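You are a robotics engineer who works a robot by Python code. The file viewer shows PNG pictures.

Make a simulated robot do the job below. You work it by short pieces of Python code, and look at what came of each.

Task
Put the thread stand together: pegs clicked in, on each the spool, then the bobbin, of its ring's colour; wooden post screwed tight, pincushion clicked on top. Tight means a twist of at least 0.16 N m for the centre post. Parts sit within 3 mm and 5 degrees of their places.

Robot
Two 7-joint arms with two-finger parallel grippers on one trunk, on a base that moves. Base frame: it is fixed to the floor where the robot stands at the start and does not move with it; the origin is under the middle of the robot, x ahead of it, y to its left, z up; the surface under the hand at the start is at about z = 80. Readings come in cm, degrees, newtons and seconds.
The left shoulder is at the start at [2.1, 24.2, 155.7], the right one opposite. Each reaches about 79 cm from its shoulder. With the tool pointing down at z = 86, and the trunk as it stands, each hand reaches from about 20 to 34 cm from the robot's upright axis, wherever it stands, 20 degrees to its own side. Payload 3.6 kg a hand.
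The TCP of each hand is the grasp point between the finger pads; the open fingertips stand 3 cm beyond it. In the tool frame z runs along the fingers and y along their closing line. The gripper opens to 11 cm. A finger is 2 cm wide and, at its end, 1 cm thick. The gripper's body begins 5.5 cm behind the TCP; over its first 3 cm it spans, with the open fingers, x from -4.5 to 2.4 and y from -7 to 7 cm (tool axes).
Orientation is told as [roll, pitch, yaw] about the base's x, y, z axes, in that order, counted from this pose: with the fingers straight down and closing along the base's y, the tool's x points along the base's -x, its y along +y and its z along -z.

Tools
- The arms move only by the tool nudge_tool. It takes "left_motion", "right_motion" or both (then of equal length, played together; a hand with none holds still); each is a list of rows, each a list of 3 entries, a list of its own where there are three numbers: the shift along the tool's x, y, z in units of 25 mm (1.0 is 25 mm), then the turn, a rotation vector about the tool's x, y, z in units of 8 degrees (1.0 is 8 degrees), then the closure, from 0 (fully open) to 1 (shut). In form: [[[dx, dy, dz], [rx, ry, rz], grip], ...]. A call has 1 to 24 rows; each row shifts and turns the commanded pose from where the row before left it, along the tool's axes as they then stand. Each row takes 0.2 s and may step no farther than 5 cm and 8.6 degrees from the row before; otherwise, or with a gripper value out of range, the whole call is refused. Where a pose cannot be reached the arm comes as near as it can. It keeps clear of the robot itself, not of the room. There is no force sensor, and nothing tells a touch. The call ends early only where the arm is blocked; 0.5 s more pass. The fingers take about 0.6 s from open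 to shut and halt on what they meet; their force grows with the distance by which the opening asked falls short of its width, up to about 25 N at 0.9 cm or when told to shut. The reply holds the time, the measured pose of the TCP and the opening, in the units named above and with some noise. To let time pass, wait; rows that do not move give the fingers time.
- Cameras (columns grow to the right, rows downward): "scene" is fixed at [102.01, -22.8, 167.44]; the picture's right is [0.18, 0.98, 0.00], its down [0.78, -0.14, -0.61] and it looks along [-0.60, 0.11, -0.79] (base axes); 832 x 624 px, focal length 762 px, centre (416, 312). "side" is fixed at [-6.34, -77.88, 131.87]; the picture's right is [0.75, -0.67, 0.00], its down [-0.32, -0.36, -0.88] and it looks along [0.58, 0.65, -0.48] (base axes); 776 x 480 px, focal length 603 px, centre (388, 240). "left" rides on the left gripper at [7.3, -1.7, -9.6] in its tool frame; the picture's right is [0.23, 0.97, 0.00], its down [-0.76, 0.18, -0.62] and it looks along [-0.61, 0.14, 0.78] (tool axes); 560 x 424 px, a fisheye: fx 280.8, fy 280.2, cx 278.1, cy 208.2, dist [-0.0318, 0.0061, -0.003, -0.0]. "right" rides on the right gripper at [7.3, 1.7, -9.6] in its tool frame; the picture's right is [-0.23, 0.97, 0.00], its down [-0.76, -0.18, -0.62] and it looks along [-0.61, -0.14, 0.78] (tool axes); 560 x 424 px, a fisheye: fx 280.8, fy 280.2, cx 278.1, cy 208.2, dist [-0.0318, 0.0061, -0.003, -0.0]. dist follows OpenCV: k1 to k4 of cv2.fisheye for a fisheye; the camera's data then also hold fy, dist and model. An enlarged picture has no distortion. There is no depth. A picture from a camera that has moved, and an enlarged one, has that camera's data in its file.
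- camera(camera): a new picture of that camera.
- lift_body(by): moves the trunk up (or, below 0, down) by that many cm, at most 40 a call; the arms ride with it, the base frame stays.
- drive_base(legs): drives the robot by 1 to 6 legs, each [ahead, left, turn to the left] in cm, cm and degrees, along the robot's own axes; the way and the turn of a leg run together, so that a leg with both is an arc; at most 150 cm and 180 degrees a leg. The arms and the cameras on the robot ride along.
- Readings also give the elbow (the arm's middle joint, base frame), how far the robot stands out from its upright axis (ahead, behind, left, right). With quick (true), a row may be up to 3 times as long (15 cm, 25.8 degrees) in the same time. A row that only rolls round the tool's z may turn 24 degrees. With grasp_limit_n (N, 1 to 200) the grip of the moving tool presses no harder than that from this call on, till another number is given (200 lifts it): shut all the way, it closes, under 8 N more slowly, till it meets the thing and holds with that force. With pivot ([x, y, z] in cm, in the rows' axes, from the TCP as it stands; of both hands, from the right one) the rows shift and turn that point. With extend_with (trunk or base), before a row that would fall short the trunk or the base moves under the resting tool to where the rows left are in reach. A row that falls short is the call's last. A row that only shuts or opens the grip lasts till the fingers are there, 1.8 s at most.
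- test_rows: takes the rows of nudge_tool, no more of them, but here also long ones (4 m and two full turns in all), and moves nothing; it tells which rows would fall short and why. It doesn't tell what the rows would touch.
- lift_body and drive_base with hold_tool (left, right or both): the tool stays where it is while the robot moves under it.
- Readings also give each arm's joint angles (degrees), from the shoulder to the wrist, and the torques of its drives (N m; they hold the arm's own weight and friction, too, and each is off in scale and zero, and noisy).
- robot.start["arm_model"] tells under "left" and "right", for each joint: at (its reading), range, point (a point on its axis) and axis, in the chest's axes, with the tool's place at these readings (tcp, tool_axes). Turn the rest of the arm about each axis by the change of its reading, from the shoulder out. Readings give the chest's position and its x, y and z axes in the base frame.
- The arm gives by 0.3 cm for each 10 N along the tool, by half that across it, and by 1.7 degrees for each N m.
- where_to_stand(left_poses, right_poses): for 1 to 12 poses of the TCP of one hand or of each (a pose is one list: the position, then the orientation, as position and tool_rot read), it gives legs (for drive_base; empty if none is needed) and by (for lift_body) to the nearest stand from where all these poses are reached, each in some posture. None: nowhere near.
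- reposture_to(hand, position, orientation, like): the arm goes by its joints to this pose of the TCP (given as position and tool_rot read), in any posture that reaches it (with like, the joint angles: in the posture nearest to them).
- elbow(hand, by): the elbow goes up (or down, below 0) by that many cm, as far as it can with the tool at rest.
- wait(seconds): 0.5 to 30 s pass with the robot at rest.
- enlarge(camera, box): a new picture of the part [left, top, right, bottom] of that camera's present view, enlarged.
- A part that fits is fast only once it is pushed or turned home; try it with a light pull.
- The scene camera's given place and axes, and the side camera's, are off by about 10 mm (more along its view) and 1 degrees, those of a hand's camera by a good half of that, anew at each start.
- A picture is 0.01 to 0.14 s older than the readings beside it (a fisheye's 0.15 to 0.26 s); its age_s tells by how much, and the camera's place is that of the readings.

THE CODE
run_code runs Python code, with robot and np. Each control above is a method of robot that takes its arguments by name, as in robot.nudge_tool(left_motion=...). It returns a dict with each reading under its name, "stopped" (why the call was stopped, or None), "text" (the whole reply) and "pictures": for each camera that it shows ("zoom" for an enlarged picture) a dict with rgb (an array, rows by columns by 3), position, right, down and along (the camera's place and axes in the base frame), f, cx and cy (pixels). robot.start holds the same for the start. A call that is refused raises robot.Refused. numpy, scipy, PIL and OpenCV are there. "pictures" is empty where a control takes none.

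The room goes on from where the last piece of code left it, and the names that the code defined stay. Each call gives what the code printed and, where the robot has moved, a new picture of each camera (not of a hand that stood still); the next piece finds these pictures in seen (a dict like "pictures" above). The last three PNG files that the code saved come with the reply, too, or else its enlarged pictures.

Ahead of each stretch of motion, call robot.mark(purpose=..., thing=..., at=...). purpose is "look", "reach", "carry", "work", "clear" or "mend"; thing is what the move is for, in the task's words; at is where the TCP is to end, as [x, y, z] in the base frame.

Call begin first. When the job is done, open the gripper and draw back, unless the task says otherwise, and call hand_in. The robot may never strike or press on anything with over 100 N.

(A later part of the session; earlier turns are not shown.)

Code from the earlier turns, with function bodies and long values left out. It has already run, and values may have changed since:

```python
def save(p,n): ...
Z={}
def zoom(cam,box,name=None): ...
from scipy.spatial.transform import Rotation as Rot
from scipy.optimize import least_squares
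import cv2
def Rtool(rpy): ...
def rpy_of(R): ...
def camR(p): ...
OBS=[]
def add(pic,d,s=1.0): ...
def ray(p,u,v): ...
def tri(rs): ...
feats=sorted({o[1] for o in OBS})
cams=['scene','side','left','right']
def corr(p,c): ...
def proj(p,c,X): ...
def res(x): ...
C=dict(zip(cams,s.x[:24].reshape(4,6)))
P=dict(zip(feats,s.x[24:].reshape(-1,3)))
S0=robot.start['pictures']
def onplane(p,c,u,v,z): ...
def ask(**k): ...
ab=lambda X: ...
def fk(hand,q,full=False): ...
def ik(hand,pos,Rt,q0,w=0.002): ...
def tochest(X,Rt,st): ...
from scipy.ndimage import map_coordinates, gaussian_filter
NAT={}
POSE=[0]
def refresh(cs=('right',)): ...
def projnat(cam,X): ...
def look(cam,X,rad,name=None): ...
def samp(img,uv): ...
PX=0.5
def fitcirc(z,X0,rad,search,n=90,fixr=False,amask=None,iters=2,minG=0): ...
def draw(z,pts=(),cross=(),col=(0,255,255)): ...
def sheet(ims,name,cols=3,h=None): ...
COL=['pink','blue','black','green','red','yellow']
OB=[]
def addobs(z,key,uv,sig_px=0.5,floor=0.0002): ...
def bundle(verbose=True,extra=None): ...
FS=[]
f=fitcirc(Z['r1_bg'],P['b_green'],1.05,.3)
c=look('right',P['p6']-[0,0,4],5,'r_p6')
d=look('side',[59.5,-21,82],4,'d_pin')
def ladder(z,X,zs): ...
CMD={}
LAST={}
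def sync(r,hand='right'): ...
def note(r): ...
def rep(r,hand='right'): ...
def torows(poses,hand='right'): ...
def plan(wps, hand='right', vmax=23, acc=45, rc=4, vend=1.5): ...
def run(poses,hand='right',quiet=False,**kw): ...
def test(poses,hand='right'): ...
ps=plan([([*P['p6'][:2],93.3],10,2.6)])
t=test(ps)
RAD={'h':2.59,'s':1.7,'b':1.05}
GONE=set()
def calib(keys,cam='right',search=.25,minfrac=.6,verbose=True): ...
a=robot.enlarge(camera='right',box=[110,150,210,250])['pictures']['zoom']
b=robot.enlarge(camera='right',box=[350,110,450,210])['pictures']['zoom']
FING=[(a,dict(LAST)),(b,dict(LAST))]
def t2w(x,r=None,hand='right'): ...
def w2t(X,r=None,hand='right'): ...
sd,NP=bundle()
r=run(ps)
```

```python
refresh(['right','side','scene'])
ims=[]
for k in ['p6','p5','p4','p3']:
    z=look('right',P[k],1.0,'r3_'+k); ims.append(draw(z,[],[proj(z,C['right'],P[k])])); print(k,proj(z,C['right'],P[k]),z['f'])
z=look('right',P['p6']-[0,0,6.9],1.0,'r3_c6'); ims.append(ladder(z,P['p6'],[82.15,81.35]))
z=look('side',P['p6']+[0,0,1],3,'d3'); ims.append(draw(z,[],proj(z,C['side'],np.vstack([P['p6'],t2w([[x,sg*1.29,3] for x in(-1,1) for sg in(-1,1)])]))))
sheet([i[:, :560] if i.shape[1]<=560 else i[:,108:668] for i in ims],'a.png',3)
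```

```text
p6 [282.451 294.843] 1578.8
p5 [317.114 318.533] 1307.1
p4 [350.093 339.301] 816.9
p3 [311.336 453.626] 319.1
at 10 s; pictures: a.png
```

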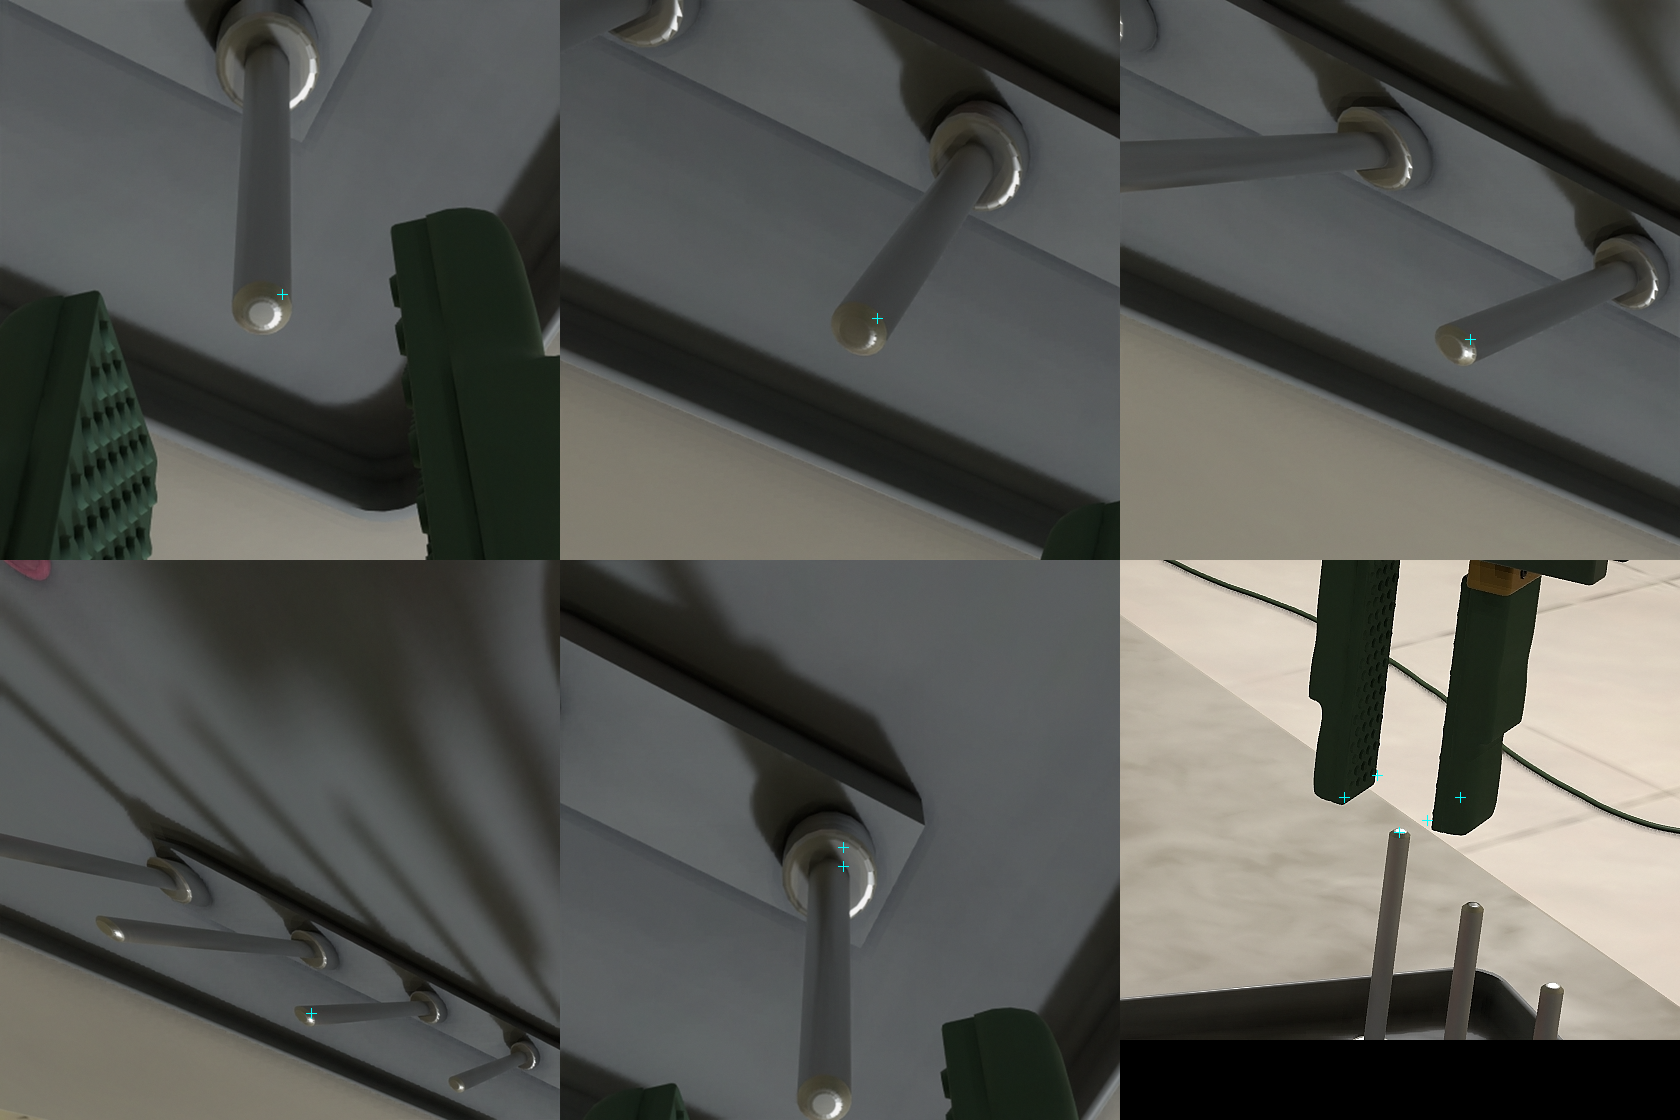

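```python
addobs(Z['r3_p6'],'p6',(263,314),1); addobs(Z['r3_p5'],'p5',(296,331),1.5); addobs(Z['r3_p4'],'p4',(333,348),1.5); addobs(Z['r3_p3'],'p3',(304,456),1.5)
addobs(Z['d3'],'p6',(387.5,271),1)
for n,k,uv in [('s_p6','p6',(408.5,234.5)),('s_p6','p5',(140.5,141.5)),('d_p6','p6',(406,116.5)),('d_p6','p5',(479,189)),('d_p6','p4',(559,270)),('d_p6','p3',(646,358.5)),('d_p6','p2',(742,455.5)),('r_p6','p6',(281,364)),('r_p6','p5',(123,226.5))]: addobs(Z[n],k,uv,1)
# nominal camera in tool frame
TC=[]
for z,rr in [(S0['right'],robot.start),FING[0],(NAT['right'],LAST)]:
    Rt=Rtool(rr['right_tool_rot']); TC.append((w2t(z['position'],rr),Rt.T@camR(z))); print(TC[-1][0],Rot.from_matrix(TC[0][1].T@TC[-1][1]).as_rotvec(degrees=True))
tc_o=np.mean([t[0] for t in TC],0); tc_R=Rot.from_matrix([t[1] for t in TC]).mean().as_matrix()
FO=[]
def addf(z,gap,sx,sy,uv,s=2): FO.append((np.array([(uv[0]-z['cx'])/z['f'],(uv[1]-z['cy'])/z['f']]),gap,sx,sy,s/z['f']))
addf(FING[0][0],11.0,1,-1,(393,148));addf(FING[0][0],11.0,-1,-1,(459,272));addf(FING[1][0],11.0,1,1,(118,171));addf(FING[1][0],11.0,-1,1,(118,315))
addf(Z['r3_p6'],2.58,1,-1,(100,289));addf(Z['r3_p6'],2.58,1,1,(390,222))
FP=np.array([1.0,0.05,3.0])
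def bundle(verbose=True):
    keys=sorted({o['key'] for o in OB}); poses=sorted({(o['cam'],o['pose']) for o in OB if o['cam'] in('left','right')})
    ki=np.array([keys.index(o['key']) for o in OB]); ci=np.array([cams.index(o['cam']) for o in OB])
    pi=np.array([poses.index((o['cam'],o['pose'])) if o['cam'] in('left','right') else len(poses) for o in OB])
    O=np.array([o['o'] for o in OB]);RR=np.array([o['R'] for o in OB]);XY=np.array([o['xy'] for o in OB]);SG=np.array([o['sig'] for o in OB])
    nk=len(keys);npz=len(poses)
    groups=[[i for i,k in enumerate(keys) if k.startswith(pre) and k!='post'] for pre in ['h_','s_','b_','p']]
    sp=np.array([[.6,.6,1.0,.7,.7,.7]]*2+[[.33,.33,.5,.35,.35,.35]]*2)
    Pprev=np.array([P[k] for k in keys]); fxy=np.array([f[0] for f in FO]); fg=np.array([f[1:] for f in FO])
    def rs(x):
        fp=x[-3:]; x=x[:-3]
        Cc=x[:24].reshape(4,6); Pp=x[24:24+3*nk].reshape(-1,3); N=np.vstack([x[24+3*nk:].reshape(-1,6),np.zeros(6)])
        c=Cc[ci]+N[pi]; q=np.einsum('nij,ni->nj',RR,Pp[ki]-O)-c[:,:3]; q=Rot.from_rotvec(np.radians(c[:,3:])).inv().apply(q)
        e=(q[:,:2]/q[:,2:]-XY)/(SG*(1+(XY**2).sum(1))**.5)[:,None]
        F=np.stack([fg[:,1]*fp[0],fg[:,2]*(fg[:,0]/2+fp[1]),0*fg[:,0]+fp[2]],1); q=Rot.from_rotvec(np.radians(Cc[3,3:])).inv().apply((F-tc_o)@tc_R-Cc[3,:3])
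        r=[e.ravel(),((q[:,:2]/q[:,2:]-fxy)/fg[:,3:]).ravel(),(fp-[1,.05,3])/[.04,.08,.04],(Cc/sp).ravel(),(N[:-1]/[.025,.025,.025,.05,.05,.05]).ravel(),((Pp-Pprev)/10).ravel()]
        for g in groups:
            if g: r.append((Pp[g,2]-Pp[g,2].mean())/0.01)
        return np.concatenate(r)
    x0=np.concatenate([np.array([C[c] for c in cams]).ravel(),Pprev.ravel(),np.zeros(6*npz),FP])
    s=least_squares(rs,x0,loss='soft_l1',f_scale=2)
    for i,c in enumerate(cams): C[c]=s.x[6*i:6*i+6]
    for i,k in enumerate(keys): P[k]=s.x[24+3*i:27+3*i]
    FP[:]=s.x[-3:]
    rr=rs(s.x); e=rr[:2*len(OB)].reshape(-1,2); cov=np.linalg.inv(s.jac.T@s.jac); sd=np.sqrt(np.diag(cov))
    if verbose:
        print('n',len(OB),'rms',np.sqrt((e**2).mean()).round(2),'cost',round(s.cost,1),'fing',FP,rr[2*len(OB):2*len(OB)+2*len(FO)].round(1))
        for i,c in enumerate(cams): print(c,C[c],sd[6*i:6*i+6])
        for o,ee in zip(OB,e):
            if np.abs(ee).max()>3: print('  outlier',o['cam'],o['pose'],o['key'],ee)
    return dict(zip(keys,sd[24:24+3*nk].reshape(-1,3))),dict(zip(poses,s.x[24+3*nk:-3].reshape(-1,6)))
sd,NP=bundle()
for k in feats: print(k,P[k],sd[k])
print(NP); print('p6 in tool',w2t(P['p6']))
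```

```text
[ 7.123  1.808 -9.59 ] [0. 0. 0.]
[ 7.357  1.696 -9.687] [-0.129 -0.064  0.094]
[ 7.102  1.618 -9.691] [ 0.005 -0.199  0.171]
n 96 rms 0.39 cost 31.2 fing [0.992 0.085 3.005] [-0.3 -0.6  0.8  0.  -0.1  0.3  0.3 -0.  -0.4 -0.6  0.1  1.2]
scene [-0.712 -0.073  0.157 -0.605  2.101 -0.025] [0.111 0.182 0.111 0.106 0.07  0.054]
side [-0.037  0.43  -0.408 -0.247 -0.268 -0.269] [0.131 0.138 0.125 0.066 0.071 0.08 ]
left [ 0.014 -0.02  -0.345  0.645  0.132 -0.343] [0.112 0.131 0.101 0.142 0.135 0.095]
right [ 0.143  0.324 -0.561 -0.048  0.05   0.207] [0.025 0.039 0.07  0.101 0.08  0.072]
b_black [ 43.612 -15.519  81.447] [0.064 0.05  0.1  ]
b_blue [ 52.26  -51.293  81.451] [0.065 0.061 0.099]
b_green [ 52.914 -10.735  81.448] [0.056 0.039 0.1  ]
b_pink [ 52.87 -44.6   81.45] [0.062 0.054 0.099]
b_red [ 27.751 -43.748  81.447] [0.063 0.064 0.1  ]
b_yellow [ 31.59  -45.2    81.448] [0.059 0.06  0.1  ]
h_black [51.462 15.351 82.584] [0.065 0.061 0.104]
h_blue [61.727 23.061 82.586] [0.073 0.076 0.105]
h_green [66.18  17.128 82.588] [0.072 0.071 0.105]
h_pink [54.379 22.168 82.588] [0.071 0.075 0.105]
h_red [55.915  9.411 82.591] [0.063 0.057 0.104]
h_yellow [63.275 10.306 82.592] [0.068 0.062 0.105]
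p1 [ 61.294 -45.269  89.311] [0.077 0.061 0.09 ]
p2 [ 63.846 -40.934  89.311] [0.07  0.053 0.09 ]
p3 [ 66.333 -36.61   89.312] [0.064 0.052 0.09 ]
p4 [ 68.83  -32.309  89.313] [0.057 0.048 0.09 ]
p5 [ 71.314 -27.983  89.311] [0.058 0.037 0.09 ]
p6 [ 73.851 -23.629  89.311] [0.062 0.031 0.09 ]
post [ 53.278 -59.149  92.729] [0.156 0.08  0.138]
s_black [ 45.047 -36.804  84.846] [0.055 0.047 0.095]
s_blue [ 36.165 -38.024  84.846] [0.053 0.05  0.095]
s_green [ 50.975 -37.591  84.846] [0.057 0.046 0.095]
s_pink [ 49.487 -31.319  84.845] [0.053 0.041 0.095]
s_red [ 41.207 -28.307  84.843] [0.052 0.043 0.095]
s_yellow [ 36.249 -52.694  84.85 ] [0.059 0.063 0.095]
screw [58.806 16.215 83.947] [0.077 0.077 0.113]
{('left', 0): array([ 0.016, -0.002,  0.006,  0.008,  0.044,  0.002]), ('left', 1): array([-0.016,  0.002, -0.006,  0.001, -0.041, -0.008]), ('right', 0): array([-0.012,  0.002,  0.01 , -0.   , -0.049,  0.019]), ('right', 1): array([-0.011,  0.035, -0.03 , -0.028,  0.011, -0.036]), ('right', 3): array([ 0.019, -0.055,  0.011,  0.036,  0.029,  0.009])}
p6 in tool [-0.058 -0.143  3.81 ]
at 10 s; pictures: none, as the robot has not moved
```

```python
az,ti=np.radians(13.09),np.radians(38.46)
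rt=np.array([-np.sin(az),np.cos(az),0]); al=np.array([-np.sin(ti)*np.cos(az),-np.sin(ti)*np.sin(az),np.cos(ti)]); 
print(Rot.from_matrix(tc_R.T@np.array([rt,np.cross(al,rt),al]).T).as_rotvec(degrees=True))
tc_R=np.array([rt,np.cross(al,rt),al]).T; tc_o=np.array([7.3,1.7,-9.6])
sd,NP=bundle()
def toolpose(z=None):
    z=z or NAT['right']; R=camR(z)@tc_R.T; return np.array(z['position'])-R@tc_o,R
def hit(z,uv,h):  # world point at height h on the pixel's ray
    return onplane(z,C[z['cam']],uv[0],uv[1],h)
for z in (r['pictures']['right'],seen['right'],NAT['right']):
    p,R=toolpose(z); print(p,rpy_of(R))
print(CMD['right'][0],rpy_of(CMD['right'][1]),P['p6'],hit(Z['r3_p6'],(263,314),P['p6'][2]))
```

```text
[ 0.1   -0.014  0.004]
n 96 rms 0.4 cost 33.9 fing [0.992 0.088 3.007] [-0.2 -0.6  0.8 -0.  -0.2  0.4  0.3  0.1 -0.5 -0.6  0.2  1.2]
scene [-0.633 -0.047 -0.013 -0.615  2.078 -0.055] [0.112 0.183 0.113 0.106 0.07  0.054]
side [ 0.067  0.348 -0.446 -0.251 -0.296 -0.297] [0.132 0.138 0.126 0.066 0.072 0.08 ]
left [ 0.022  0.075 -0.354  0.644  0.15  -0.376] [0.113 0.132 0.102 0.142 0.136 0.096]
right [ 0.182  0.47  -0.545 -0.023  0.043  0.163] [0.025 0.039 0.07  0.103 0.081 0.073]
Traceback (most recent call last):
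  File "code18", line 11, in <module>
    for z in (r['pictures']['right'],seen['right'],NAT['right']):
              ~~~~~~~~~~~~~^^^^^^^^^
KeyError: 'right'
at 10 s; pictures: none, as the robot has not moved
```

```python
for z in (seen['right'],NAT['right']):
    p,R=toolpose(z); print(p,rpy_of(R))
print(CMD['right'][0],rpy_of(CMD['right'][1]),P['p6'],hit(Z['r3_p6'],(263,314),P['p6'][2]))
print(toolpose(S0['right'])[0],rpy_of(toolpose(S0['right'])[1]),toolpose(FING[0][0])[0],rpy_of(toolpose(FING[0][0])[1]),toolpose(Z['r1_base'])[0],rpy_of(toolpose(Z['r1_base'])[1]))
print(NP)
def fkw(r,hand='right'):
    p,R=fk(hand,r[hand+'_joint angles']); Rc=np.array(r['chest axes']).T; return np.array(r['chest position'])+Rc@p,Rc@R
print(fkw(LAST)[0],rpy_of(fkw(LAST)[1]))
```

```text
[ 73.977 -23.547  93.219] [-0.338 -0.147  9.778]
[ 73.977 -23.547  93.219] [-0.338 -0.147  9.778]
[ 73.82  -23.498  93.3  ] [ 0.  0. 10.] [ 73.978 -23.594  89.36 ] [ 74.061 -23.634  89.36 ]
[ 38.152 -42.344 111.928] [ 0.009 -0.063  0.036] [62.811 -7.367 93.622] [ 0.087 -0.19  34.822] [ 62.934  -7.329 111.871] [-0.041 -0.157 34.727]
{('left', 0): array([ 0.018, -0.002,  0.006,  0.008,  0.048,  0.002]), ('left', 1): array([-0.017,  0.002, -0.007,  0.001, -0.044, -0.009]), ('right', 0): array([-0.012, -0.   ,  0.008,  0.004, -0.048,  0.018]), ('right', 1): array([-0.017,  0.035, -0.034, -0.029,  0.003, -0.044]), ('right', 3): array([ 0.025, -0.062,  0.013,  0.037,  0.036,  0.012])}
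[ 73.743 -23.578  93.17 ] [-0.356 -0.049  9.839]
at 10 s; pictures: none, as the robot has not moved
```

```python
import inspect
src_sig=[.08,.08,.08,.08,.08,.08]
def bundle(verbose=True):
    keys=sorted({o['key'] for o in OB}); poses=sorted({(o['cam'],o['pose']) for o in OB if o['cam'] in('left','right')})
    ki=np.array([keys.index(o['key']) for o in OB]); ci=np.array([cams.index(o['cam']) for o in OB])
    pi=np.array([poses.index((o['cam'],o['pose'])) if o['cam'] in('left','right') else len(poses) for o in OB])
    O=np.array([o['o'] for o in OB]);RR=np.array([o['R'] for o in OB]);XY=np.array([o['xy'] for o in OB]);SG=np.array([o['sig'] for o in OB])
    nk=len(keys);npz=len(poses)
    groups=[[i for i,k in enumerate(keys) if k.startswith(pre) and k!='post'] for pre in ['h_','s_','b_','p']]
    sp=np.array([[.6,.6,1.0,.7,.7,.7]]*2+[[.33,.33,.5,.35,.35,.35]]*2)
    Pprev=np.array([P[k] for k in keys]); fxy=np.array([f[0] for f in FO]); fg=np.array([f[1:] for f in FO])
    def rs(x):
        fp=x[-3:]; x=x[:-3]
        Cc=x[:24].reshape(4,6); Pp=x[24:24+3*nk].reshape(-1,3); N=np.vstack([x[24+3*nk:].reshape(-1,6),np.zeros(6)])
        c=Cc[ci]+N[pi]; q=np.einsum('nij,ni->nj',RR,Pp[ki]-O)-c[:,:3]; q=Rot.from_rotvec(np.radians(c[:,3:])).inv().apply(q)
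        e=(q[:,:2]/q[:,2:]-XY)/(SG*(1+(XY**2).sum(1))**.5)[:,None]
        F=np.stack([fg[:,1]*fp[0],fg[:,2]*(fg[:,0]/2+fp[1]),0*fg[:,0]+fp[2]],1); q=Rot.from_rotvec(np.radians(Cc[3,3:])).inv().apply((F-tc_o)@tc_R-Cc[3,:3])
        r=[e.ravel(),((q[:,:2]/q[:,2:]-fxy)/fg[:,3:]).ravel(),(fp-[1,.05,3])/[.04,.08,.04],(Cc/sp).ravel(),(N[:-1]/src_sig).ravel(),((Pp-Pprev)/10).ravel()]
        for g in groups:
            if g: r.append((Pp[g,2]-Pp[g,2].mean())/0.01)
        return np.concatenate(r)
    x0=np.concatenate([np.array([C[c] for c in cams]).ravel(),Pprev.ravel(),np.zeros(6*npz),FP])
    s=least_squares(rs,x0,loss='soft_l1',f_scale=2)
    for i,c in enumerate(cams): C[c]=s.x[6*i:6*i+6]
    for i,k in enumerate(keys): P[k]=s.x[24+3*i:27+3*i]
    FP[:]=s.x[-3:]
    rr=rs(s.x); e=rr[:2*len(OB)].reshape(-1,2); cov=np.linalg.inv(s.jac.T@s.jac); sd=np.sqrt(np.diag(cov))
    if verbose:
        print('n',len(OB),'rms',np.sqrt((e**2).mean()).round(2),'cost',round(s.cost,1),'fing',FP,rr[2*len(OB):2*len(OB)+2*len(FO)].round(1))
        for i,c in enumerate(cams): print(c,C[c],sd[6*i:6*i+6])
        for o,ee in zip(OB,e):
            if np.abs(ee).max()>3: print('  outlier',o['cam'],o['pose'],o['key'],ee)
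    return dict(zip(keys,sd[24:24+3*nk].reshape(-1,3))),dict(zip(poses,s.x[24+3*nk:-3].reshape(-1,6)))
sd,NP=bundle(); print(NP)
LOG=[]
def logp():
    refresh(); p,R=toolpose(); LOG.append((CMD['right'][0].copy(),rpy_of(CMD['right'][1]),np.array(LAST['right_position']),np.array(LAST['right_tool_rot']),p,rpy_of(R),*fkw(LAST)))
    print('pic-cmd',p-CMD['right'][0],rpy_of(R)-rpy_of(CMD['right'][1]),'fk-cmd',fkw(LAST)[0]-CMD['right'][0])
    return p,R
p,R=logp(); X=hit(Z['r3_p6'],(263,314),P['p6'][2]); d=X-p; print('offset',d,P['p6'])
tgt=CMD['right'][0]+[d[0],d[1],0]; tgt[2]=89.4
def hold(w,n=1,hand='right',at=None):
    p,R,_=at or CMD[hand]; return [(p,R,w)]*n
robot.mark(purpose='reach',thing='peg',at=list(tgt))
ps=plan([(tgt,None,1.8)]); r=run(ps+hold(0,1,at=ps[-1])); logp()
z=look('right',P['p6']-[0,0,5],3.0,'g'); refresh(['side']); z2=look('side',P['p6']-[0,0,4],5)
sheet([z['rgb'],z2['rgb']],'a.png',2)
```

```text
n 96 rms 0.27 cost 21.1 fing [0.989 0.081 3.006] [-0.4 -0.5  0.5  0.1 -0.2  0.2  0.3 -0.1 -0.2 -0.7  0.1  1.1]
scene [-0.669 -0.097  0.025 -0.612  2.108 -0.108] [0.144 0.193 0.186 0.11  0.085 0.08 ]
side [ 0.155  0.358 -0.393 -0.233 -0.378 -0.236] [0.174 0.155 0.192 0.069 0.098 0.087]
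left [ 0.029 -0.04  -0.288  0.479  0.153 -0.347] [0.139 0.156 0.137 0.164 0.152 0.126]
right [ 0.154  0.498 -0.514  0.092  0.136  0.207] [0.033 0.046 0.07  0.135 0.114 0.088]
{('left', 0): array([ 0.08 , -0.019,  0.019,  0.02 ,  0.048, -0.003]), ('left', 1): array([-0.078,  0.016, -0.026,  0.001, -0.039, -0.013]), ('right', 0): array([-0.034,  0.008,  0.014, -0.002, -0.037,  0.024]), ('right', 1): array([-0.032,  0.083, -0.073, -0.008,  0.014, -0.033]), ('right', 3): array([ 0.055, -0.143,  0.034,  0.025,  0.026, -0.002])}
pic-cmd [ 0.157 -0.05  -0.081] [-0.338 -0.147 -0.222] fk-cmd [-0.077 -0.08  -0.13 ]
offset [ 0.094 -0.087 -3.875] [ 73.912 -23.561  89.344]
t 12.0 pos [ 74.09 -23.66  89.49] rot [-0.1, -0.1, 9.9] gap 0.53 | meas-cmd [ 0.176 -0.075  0.09 ] | q [44.0, 19.1, 64.2, 57.6, 114.5, 112.9, 104.6] elb [48.01, -11.1, 109.83] chest 130.79 stopped None
pic-cmd [ 0.259  0.031 -0.035] [-0.123 -0.164 -0.165] fk-cmd [ 0.1   -0.053  0.033]
at 12 s; pictures: scene, right, side, a.png
```

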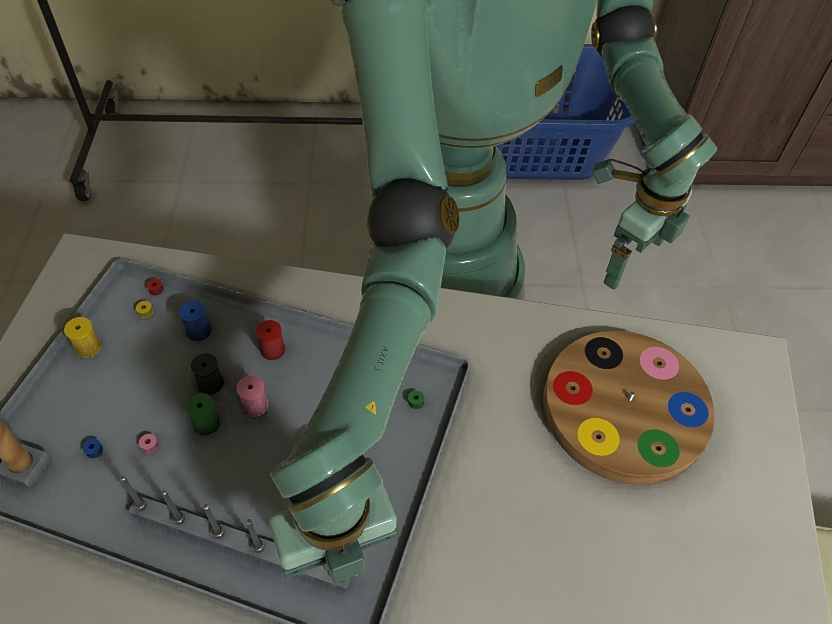

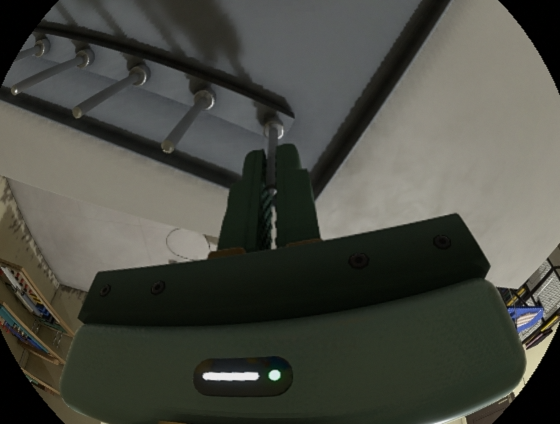

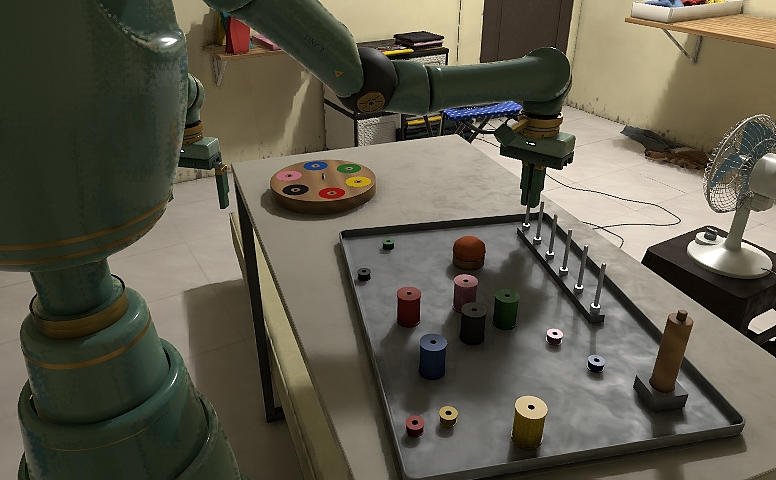

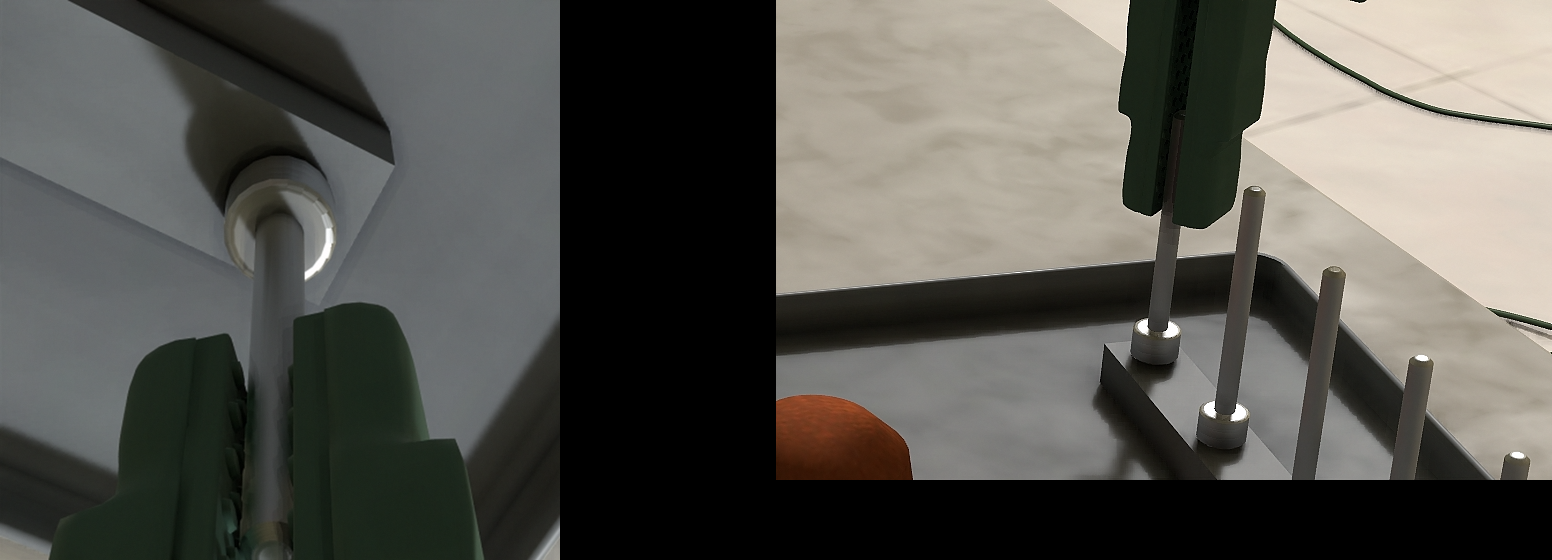

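```python
Z['g6']=z
p0=CMD['right'][0].copy(); H=P['h_pink']
robot.mark(purpose='carry',thing='peg',at=[H[0],H[1],92.3])
ps=plan([([p0[0],p0[1],94.8],),([H[0]-.1,H[1],94.8],15),([H[0]-.1,H[1],92.3],15)],rc=[3,2.2]); t=test(ps)
if 'every row is in reach' in t['text']:
    r=run(ps); logp(); refresh(['side','scene'])
    zs=[look('right',H+[0,0,.5],2.0,'k_r'),look('side',H+[0,0,1],3,'k_d'),look('scene',H+[0,0,1],3,'k_s')]
    sheet([draw(z,[],[proj(z,C[z['cam']],H)]) for z in zs],'a.png',2)
```

```text
15 rows: every row is in reach
t 15.7 pos [54.44 22.26 92.13] rot [-0.1, 0.0, 15.0] gap 0.52 | meas-cmd [ 0.148 -0.003 -0.17 ] | q [29.2, -12.5, -5.1, 81.9, 116.8, 139.6, 153.3] elb [33.66, 2.97, 104.42] chest 130.78 stopped None
pic-cmd [ 0.135 -0.081 -0.24 ] [-0.024 -0.151 -0.14 ] fk-cmd [ 0.041 -0.075 -0.224]
at 16 s; pictures: scene, right, side, a.png
```

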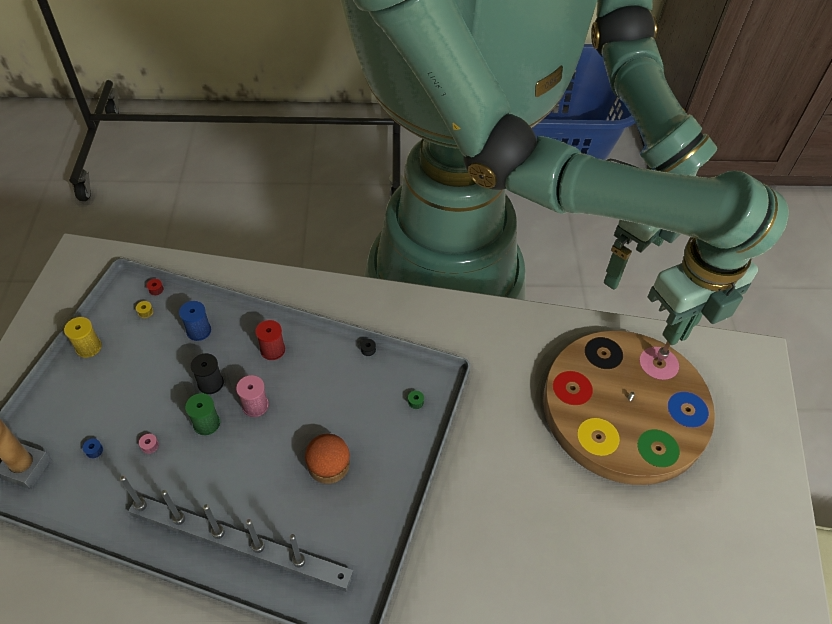

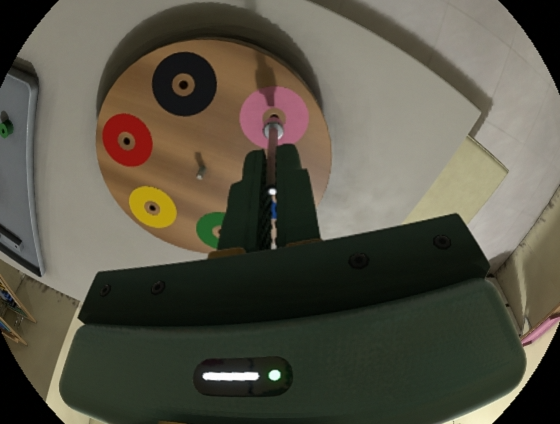

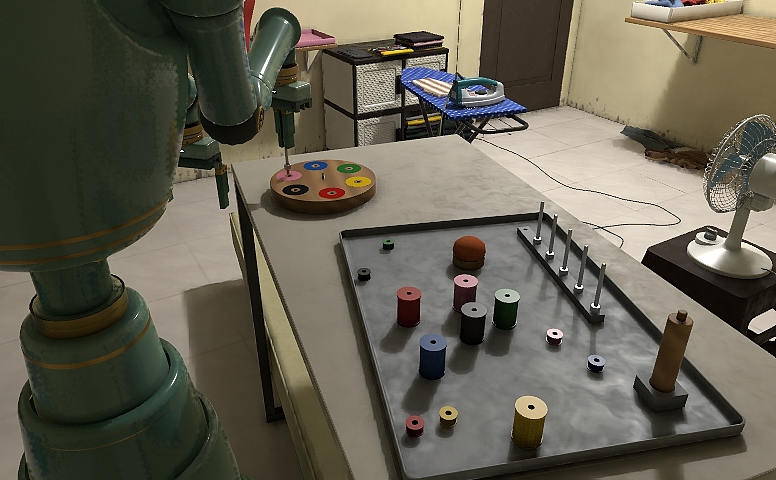

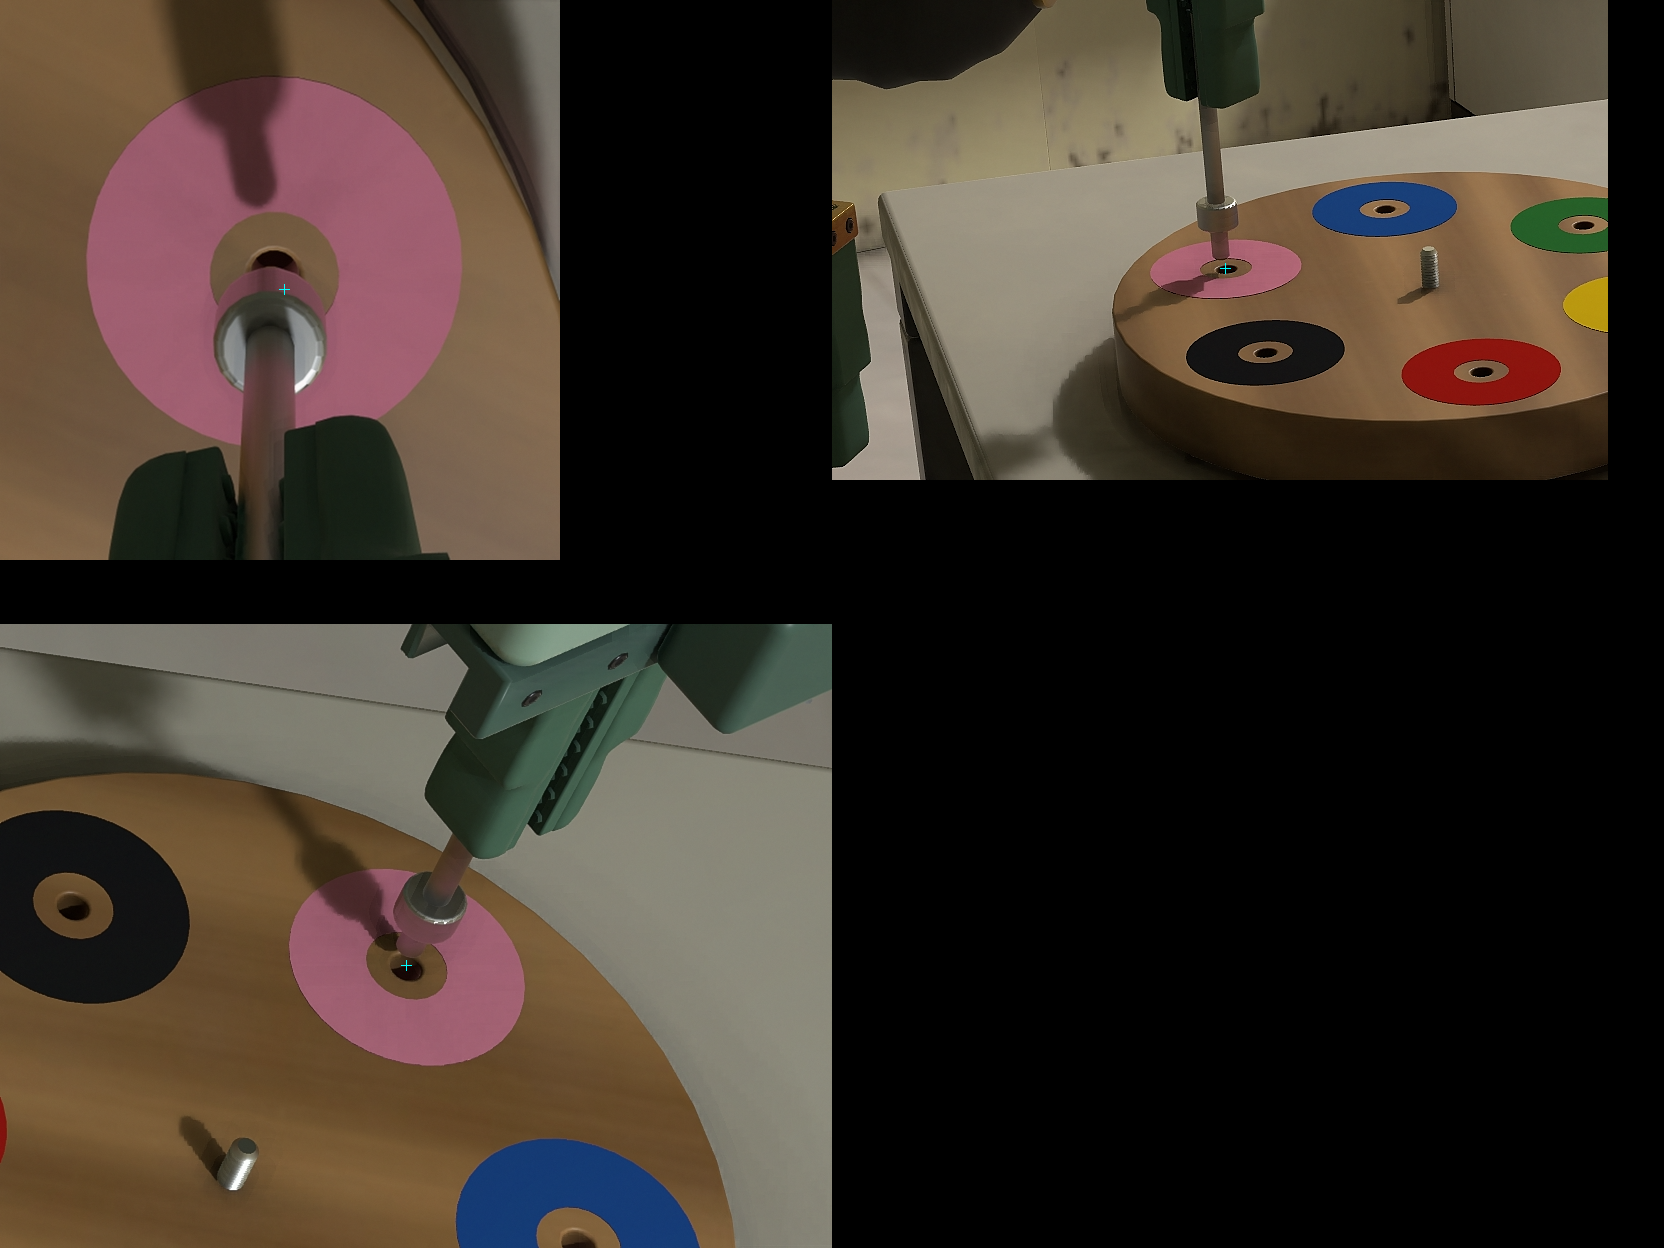

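```python
ims=calib(['h_'+c for c in COL]+['b_green'],search=.35,minfrac=.45)
sd,NP=bundle(); print(NP[('right',POSE[0])])
def cof(z): return C[z['cam']]+(NP.get((z['cam'],z['pose']),0) if z['cam'] in('left','right') else 0)
def fitcyl(z,X0,rad,zlo,zhi,search=.3,c=None,rtol=.04):
    img=z.get('_f')
    if img is None: img=z['_f']=gaussian_filter(z['rgb'].astype(float),(0.8,0.8,0))
    c=cof(z) if c is None else c; o,_=corr(z,c); X=np.array([X0[0],X0[1],0.]); v=X-o; v[2]=0; D=np.linalg.norm(v); v/=D; n=np.array([-v[1],v[0],0])
    hs=np.linspace(zlo,zhi,25); st=.005; s=np.arange(-rad-search-.1,rad+search+.1,st)
    uv=proj(z,c,X+n*s[None,:,None]+np.array([0,0,1])*hs[:,None,None])-PX; val=samp(img,uv)
    g=np.linalg.norm(val[:,4:]-val[:,:-4],axis=-1); g=np.sqrt(g).mean(0)**2; s=s[2:-2]
    re=rad/np.sqrt(1-(rad/D)**2); best=None
    for rr in np.arange(re-rtol,re+rtol+1e-6,.005):
        off=np.arange(-search,search,.0025); sc=np.sqrt(np.interp(off-rr,s,g)*np.interp(off+rr,s,g)); i=sc.argmax()
        if best is None or sc[i]>best[0]: best=(sc[i],off[i],rr)
    sc,off,rr=best; pts=[proj(z,c,X+n*(off+sg*rr)+[0,0,h]) for sg in(-1,1) for h in hs[::2]]
    return dict(n=n[:2],b=n[:2]@X[:2]+off,off=off,r=rr,score=sc,pts=pts)
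def solve(fs,ws=None):
    A=np.array([f['n'] for f in fs]);b=np.array([f['b'] for f in fs]); w=np.ones(len(fs)) if ws is None else np.array(ws,float)
    x=np.linalg.lstsq(A*w[:,None],b*w,rcond=None)[0]; return x,A@x-b
zs=[Z['k_r'],Z['k_d'],Z['k_s']]; H=P['h_pink']
fs=[fitcyl(z,H,.3,86.0,87.3 if z['cam']!='side' else 88) for z in zs]
for f in fs: print({k:v for k,v in f.items() if k!='pts'})
x,e=solve(fs); print('shaft',x,x-H[:2],e)
f2=[fitcyl(z,x,.7,84.5,85.0,.2,rtol=.08) for z in zs]
for f in f2: print({k:v for k,v in f.items() if k!='pts'})
print(solve(f2),solve(f2)[0]-H[:2])
sheet([draw(z,f['pts']+g['pts'],[proj(z,cof(z),[*x,h]) for h in(83,84,85)]+[proj(z,cof(z),H)])[y0:y0+280,x0:x0+280].repeat(2,0).repeat(2,1) for z,f,g,(x0,y0) in zip(zs,fs,f2,[(130,190),(250,60),(280,170)])],'a.png',3)
```

```text
h_pink [-0.161 -0.133] 2.549 0.87
h_black [-0.114  0.011] 2.547 1.0
h_green [-0.388 -0.012] 2.576 0.54
h_red [-0.208  0.135] 2.553 0.99
h_yellow [-0.336  0.092] 2.549 1.0
n 101 rms 0.31 cost 27.3 fing [0.989 0.082 3.004] [-0.4 -0.7  0.5 -0.1 -0.1  0.3  0.4  0.  -0.3 -0.7  0.   1.2]
scene [-0.63  -0.057  0.116 -0.618  2.053 -0.082] [0.138 0.19  0.146 0.104 0.08  0.072]
side [ 0.102  0.432 -0.42  -0.253 -0.335 -0.303] [0.169 0.152 0.166 0.068 0.09  0.083]
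left [-0.004 -0.148 -0.188  0.481  0.135 -0.335] [0.124 0.138 0.128 0.155 0.141 0.119]
right [ 0.182  0.502 -0.515  0.103  0.046  0.14 ] [0.029 0.041 0.07  0.111 0.099 0.08 ]
[ 0.057  0.134 -0.15  -0.034  0.004 -0.017]
{'n': array([0.002, 1.   ]), 'b': np.float64(22.245478736089215), 'off': np.float64(-0.02999999999999975), 'r': np.float64(0.3052477118475339), 'score': np.float64(42.15893404260108)}
{'n': array([-0.855,  0.519]), 'b': np.float64(-34.817623208656805), 'off': np.float64(0.16000000000000042), 'r': np.float64(0.2950009757926682), 'score': np.float64(34.9195767597813)}
{'n': array([-0.693, -0.721]), 'b': np.float64(-53.54963926963558), 'off': np.float64(0.12000000000000038), 'r': np.float64(0.2950031214384302), 'score': np.float64(18.33971549042274)}
shaft [54.191 22.166] [-0.181 -0.013] [ 0.017 -0.012  0.015]
{'n': array([0.004, 1.   ]), 'b': np.float64(22.341405866362958), 'off': np.float64(-0.01999999999999985), 'r': np.float64(0.6933263957653483), 'score': np.float64(26.30846287402828)}
{'n': array([-0.856,  0.518]), 'b': np.float64(-34.883812283196974), 'off': np.float64(0.005000000000000171), 'r': np.float64(0.6950124185750973), 'score': np.float64(24.30733435378774)}
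{'n': array([-0.692, -0.722]), 'b': np.float64(-53.44631159318497), 'off': np.float64(0.0400000000000002), 'r': np.float64(0.6450395101733323), 'score': np.float64(29.428631165131076)}
(array([54.165, 22.14 ]), array([-0.005,  0.004, -0.004])) [-0.206 -0.038]
at 16 s; pictures: a.png
```

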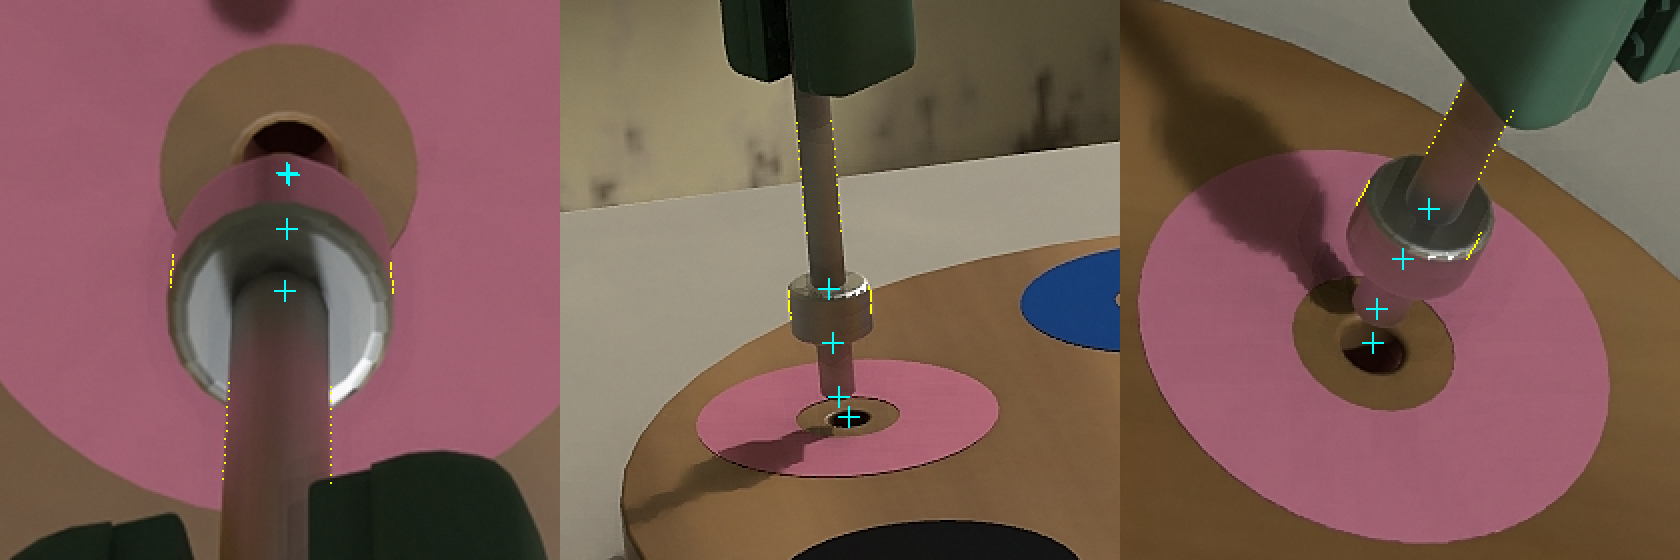

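```python
def pnp(keys=None,cam='right',search=.35,verbose=False):
    # pose of the hand camera against the known rings; returns total correction
    keys=keys or ['h_'+c for c in COL]; obs=[]
    for k in keys:
        uv,d=projnat(cam,P[k]); Hh,W=NAT[cam]['rgb'].shape[:2]
        if not(15<uv[0]<W-15 and 8<uv[1]<Hh-15): continue
        z=look(cam,P[k],RAD[k[0]]*1.3)
        try: f=fitcirc(z,P[k],RAD[k[0]],search,iters=3)
        except Exception as e: f=None
        if f and f['frac']>.45 and abs(f['r']/RAD[k[0]]-1)<.03: obs.append((z,k,f))
    def rs(n): return np.concatenate([(proj(z,C[cam]+n,P[k])-f['uv'])/z['f']/(.0004 if f['frac']>.75 else .001) for z,k,f in obs]+[n/[.1,.1,.1,.07,.07,.07]])
    s=least_squares(rs,np.zeros(6),loss='soft_l1',f_scale=2); NP[(cam,POSE[0])]=s.x
    if verbose: print('pnp',[k for z,k,f in obs],s.x,np.abs(s.fun).max().round(1))
    return obs
def pegcheck(col,zc,show=True):
    H=P['h_'+col]; refresh(['right','side','scene']); pnp(verbose=True)
    zs=[look('right',H+[0,0,1.5],2.0),look('side',H+[0,0,2],3),look('scene',H+[0,0,2],3)]
    fs=[fitcyl(z,H,.3,zc+(.9 if z['cam']!='right' else .5),zc+(2.2 if z['cam']!='side' else 3),search=.35,rtol=.015) for z in zs]
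    x,e=solve(fs); print('shaft-hole',x-H[:2],'res',e,'score',[round(f['score']) for f in fs])
    if show:
        ims=[]
        for z,f in zip(zs,fs):
            im=draw(z,f['pts'],[proj(z,cof(z),[*x,zc]),proj(z,cof(z),H)]); u,v=proj(z,cof(z),H+[0,0,1.5]); x0=int(np.clip(u-140,0,im.shape[1]-280));y0=int(np.clip(v-140,0,im.shape[0]-280))
            ims.append(cv2.resize(im[y0:y0+280,x0:x0+280],None,fx=2,fy=2,interpolation=cv2.INTER_CUBIC))
        sheet(ims,'a.png',3)
    return x-H[:2],e,zs,fs
tgt=CMD['right'][0]+[.20,.03,-.3]
robot.mark(purpose='carry',thing='peg',at=list(tgt))
r=run(plan([(tgt,)])); logp(); d,e,zs,fs=pegcheck('pink',84.7)
```

```text
t 16.2 pos [54.53 22.25 91.82] rot [-0.1, 0.0, 15.1] gap 0.52 | meas-cmd [ 0.038 -0.043 -0.18 ] | q [29.3, -12.7, -4.6, 81.3, 117.3, 138.4, 153.7] elb [33.51, 3.2, 104.64] chest 130.78 stopped None
pic-cmd [ 0.09  -0.037 -0.214] [-0.101 -0.105  0.001] fk-cmd [-0.008 -0.073 -0.147]
pnp ['h_pink', 'h_black', 'h_green', 'h_red', 'h_yellow'] [ 0.009 -0.071 -0.051  0.01  -0.003  0.115] 1.8
shaft-hole [-0.093 -0.009] res [ 0.001 -0.     0.001] score [47, 39, 16]
at 16 s; pictures: scene, side, a.png
```

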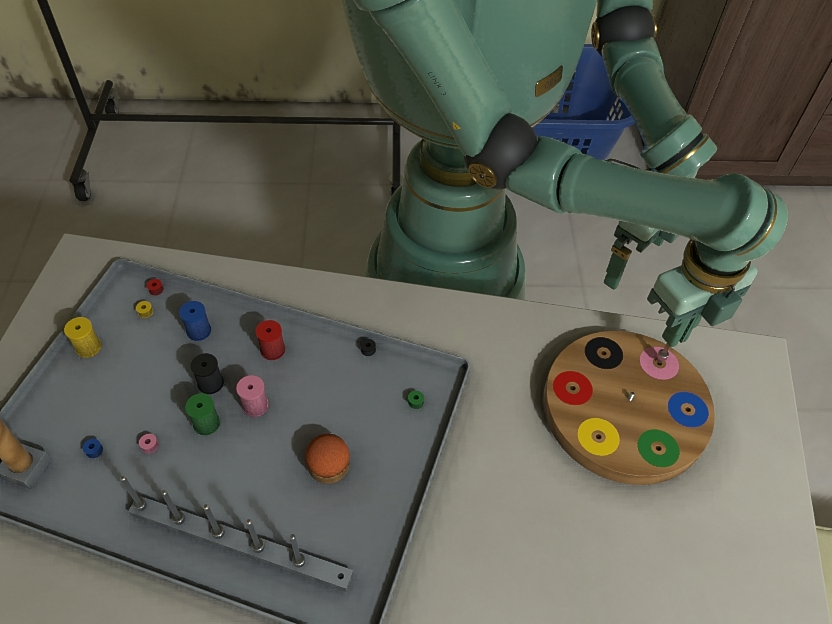

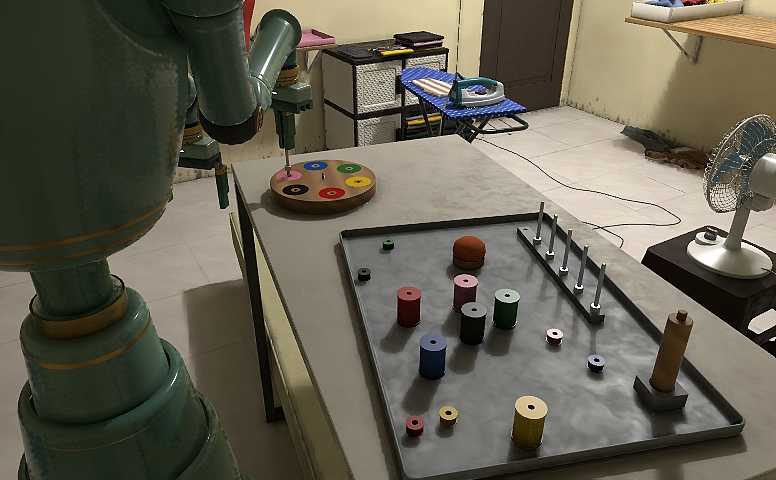

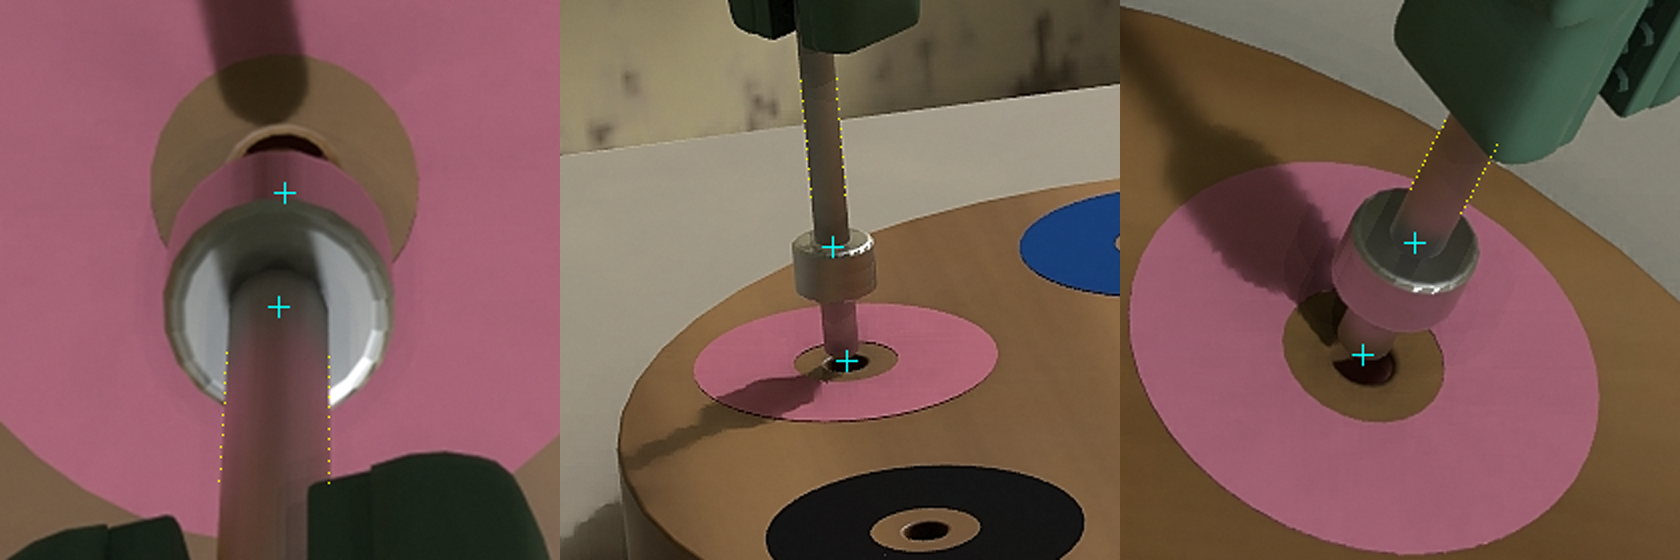

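```python
def steps(ds,w=None,hand='right'):
    p,R,w0=CMD[hand]; out=[]
    for d in ds: p=p+np.array(d,float); out.append((p,R,w0 if w is None else w))
    return out
tq0=np.array(LAST['right_joint torques'])
ps=steps([[.11,.02,-.08],[0,0,-.3],[0,0,-.45],[0,0,-.45],[0,0,-.35]])
robot.mark(purpose='work',thing='peg',at=list(ps[-1][0]))
r=run(ps); logp(); print(tq0,r['right_joint torques']); d,e,zs,fs=pegcheck('pink',83.4)
```

```text
t 17.7 pos [54.59 22.38 90.56] rot [0.2, 0.0, 14.8] gap 0.52 | meas-cmd [-0.012  0.067  0.19 ] | q [29.0, -12.4, -4.5, 79.4, 120.6, 134.4, 156.8] elb [33.49, 2.95, 104.56] chest 130.92 stopped None
pic-cmd [0.09  0.053 0.241] [ 0.054 -0.017 -0.081] fk-cmd [-0.201 -0.034  0.425]
[14.99 -3.65 -0.51  5.66  0.04 -0.07 -0.02] [11.62, -2.17, 0.01, 3.14, -0.13, -0.25, -0.06]
pnp ['h_pink', 'h_black', 'h_green', 'h_red', 'h_yellow'] [-0.084 -0.076  0.064 -0.042 -0.002  0.023] 1.3
shaft-hole [-0.008  0.012] res [ 0.002 -0.002  0.002] score [48, 41, 21]
at 18 s; pictures: scene, right, side, a.png
```

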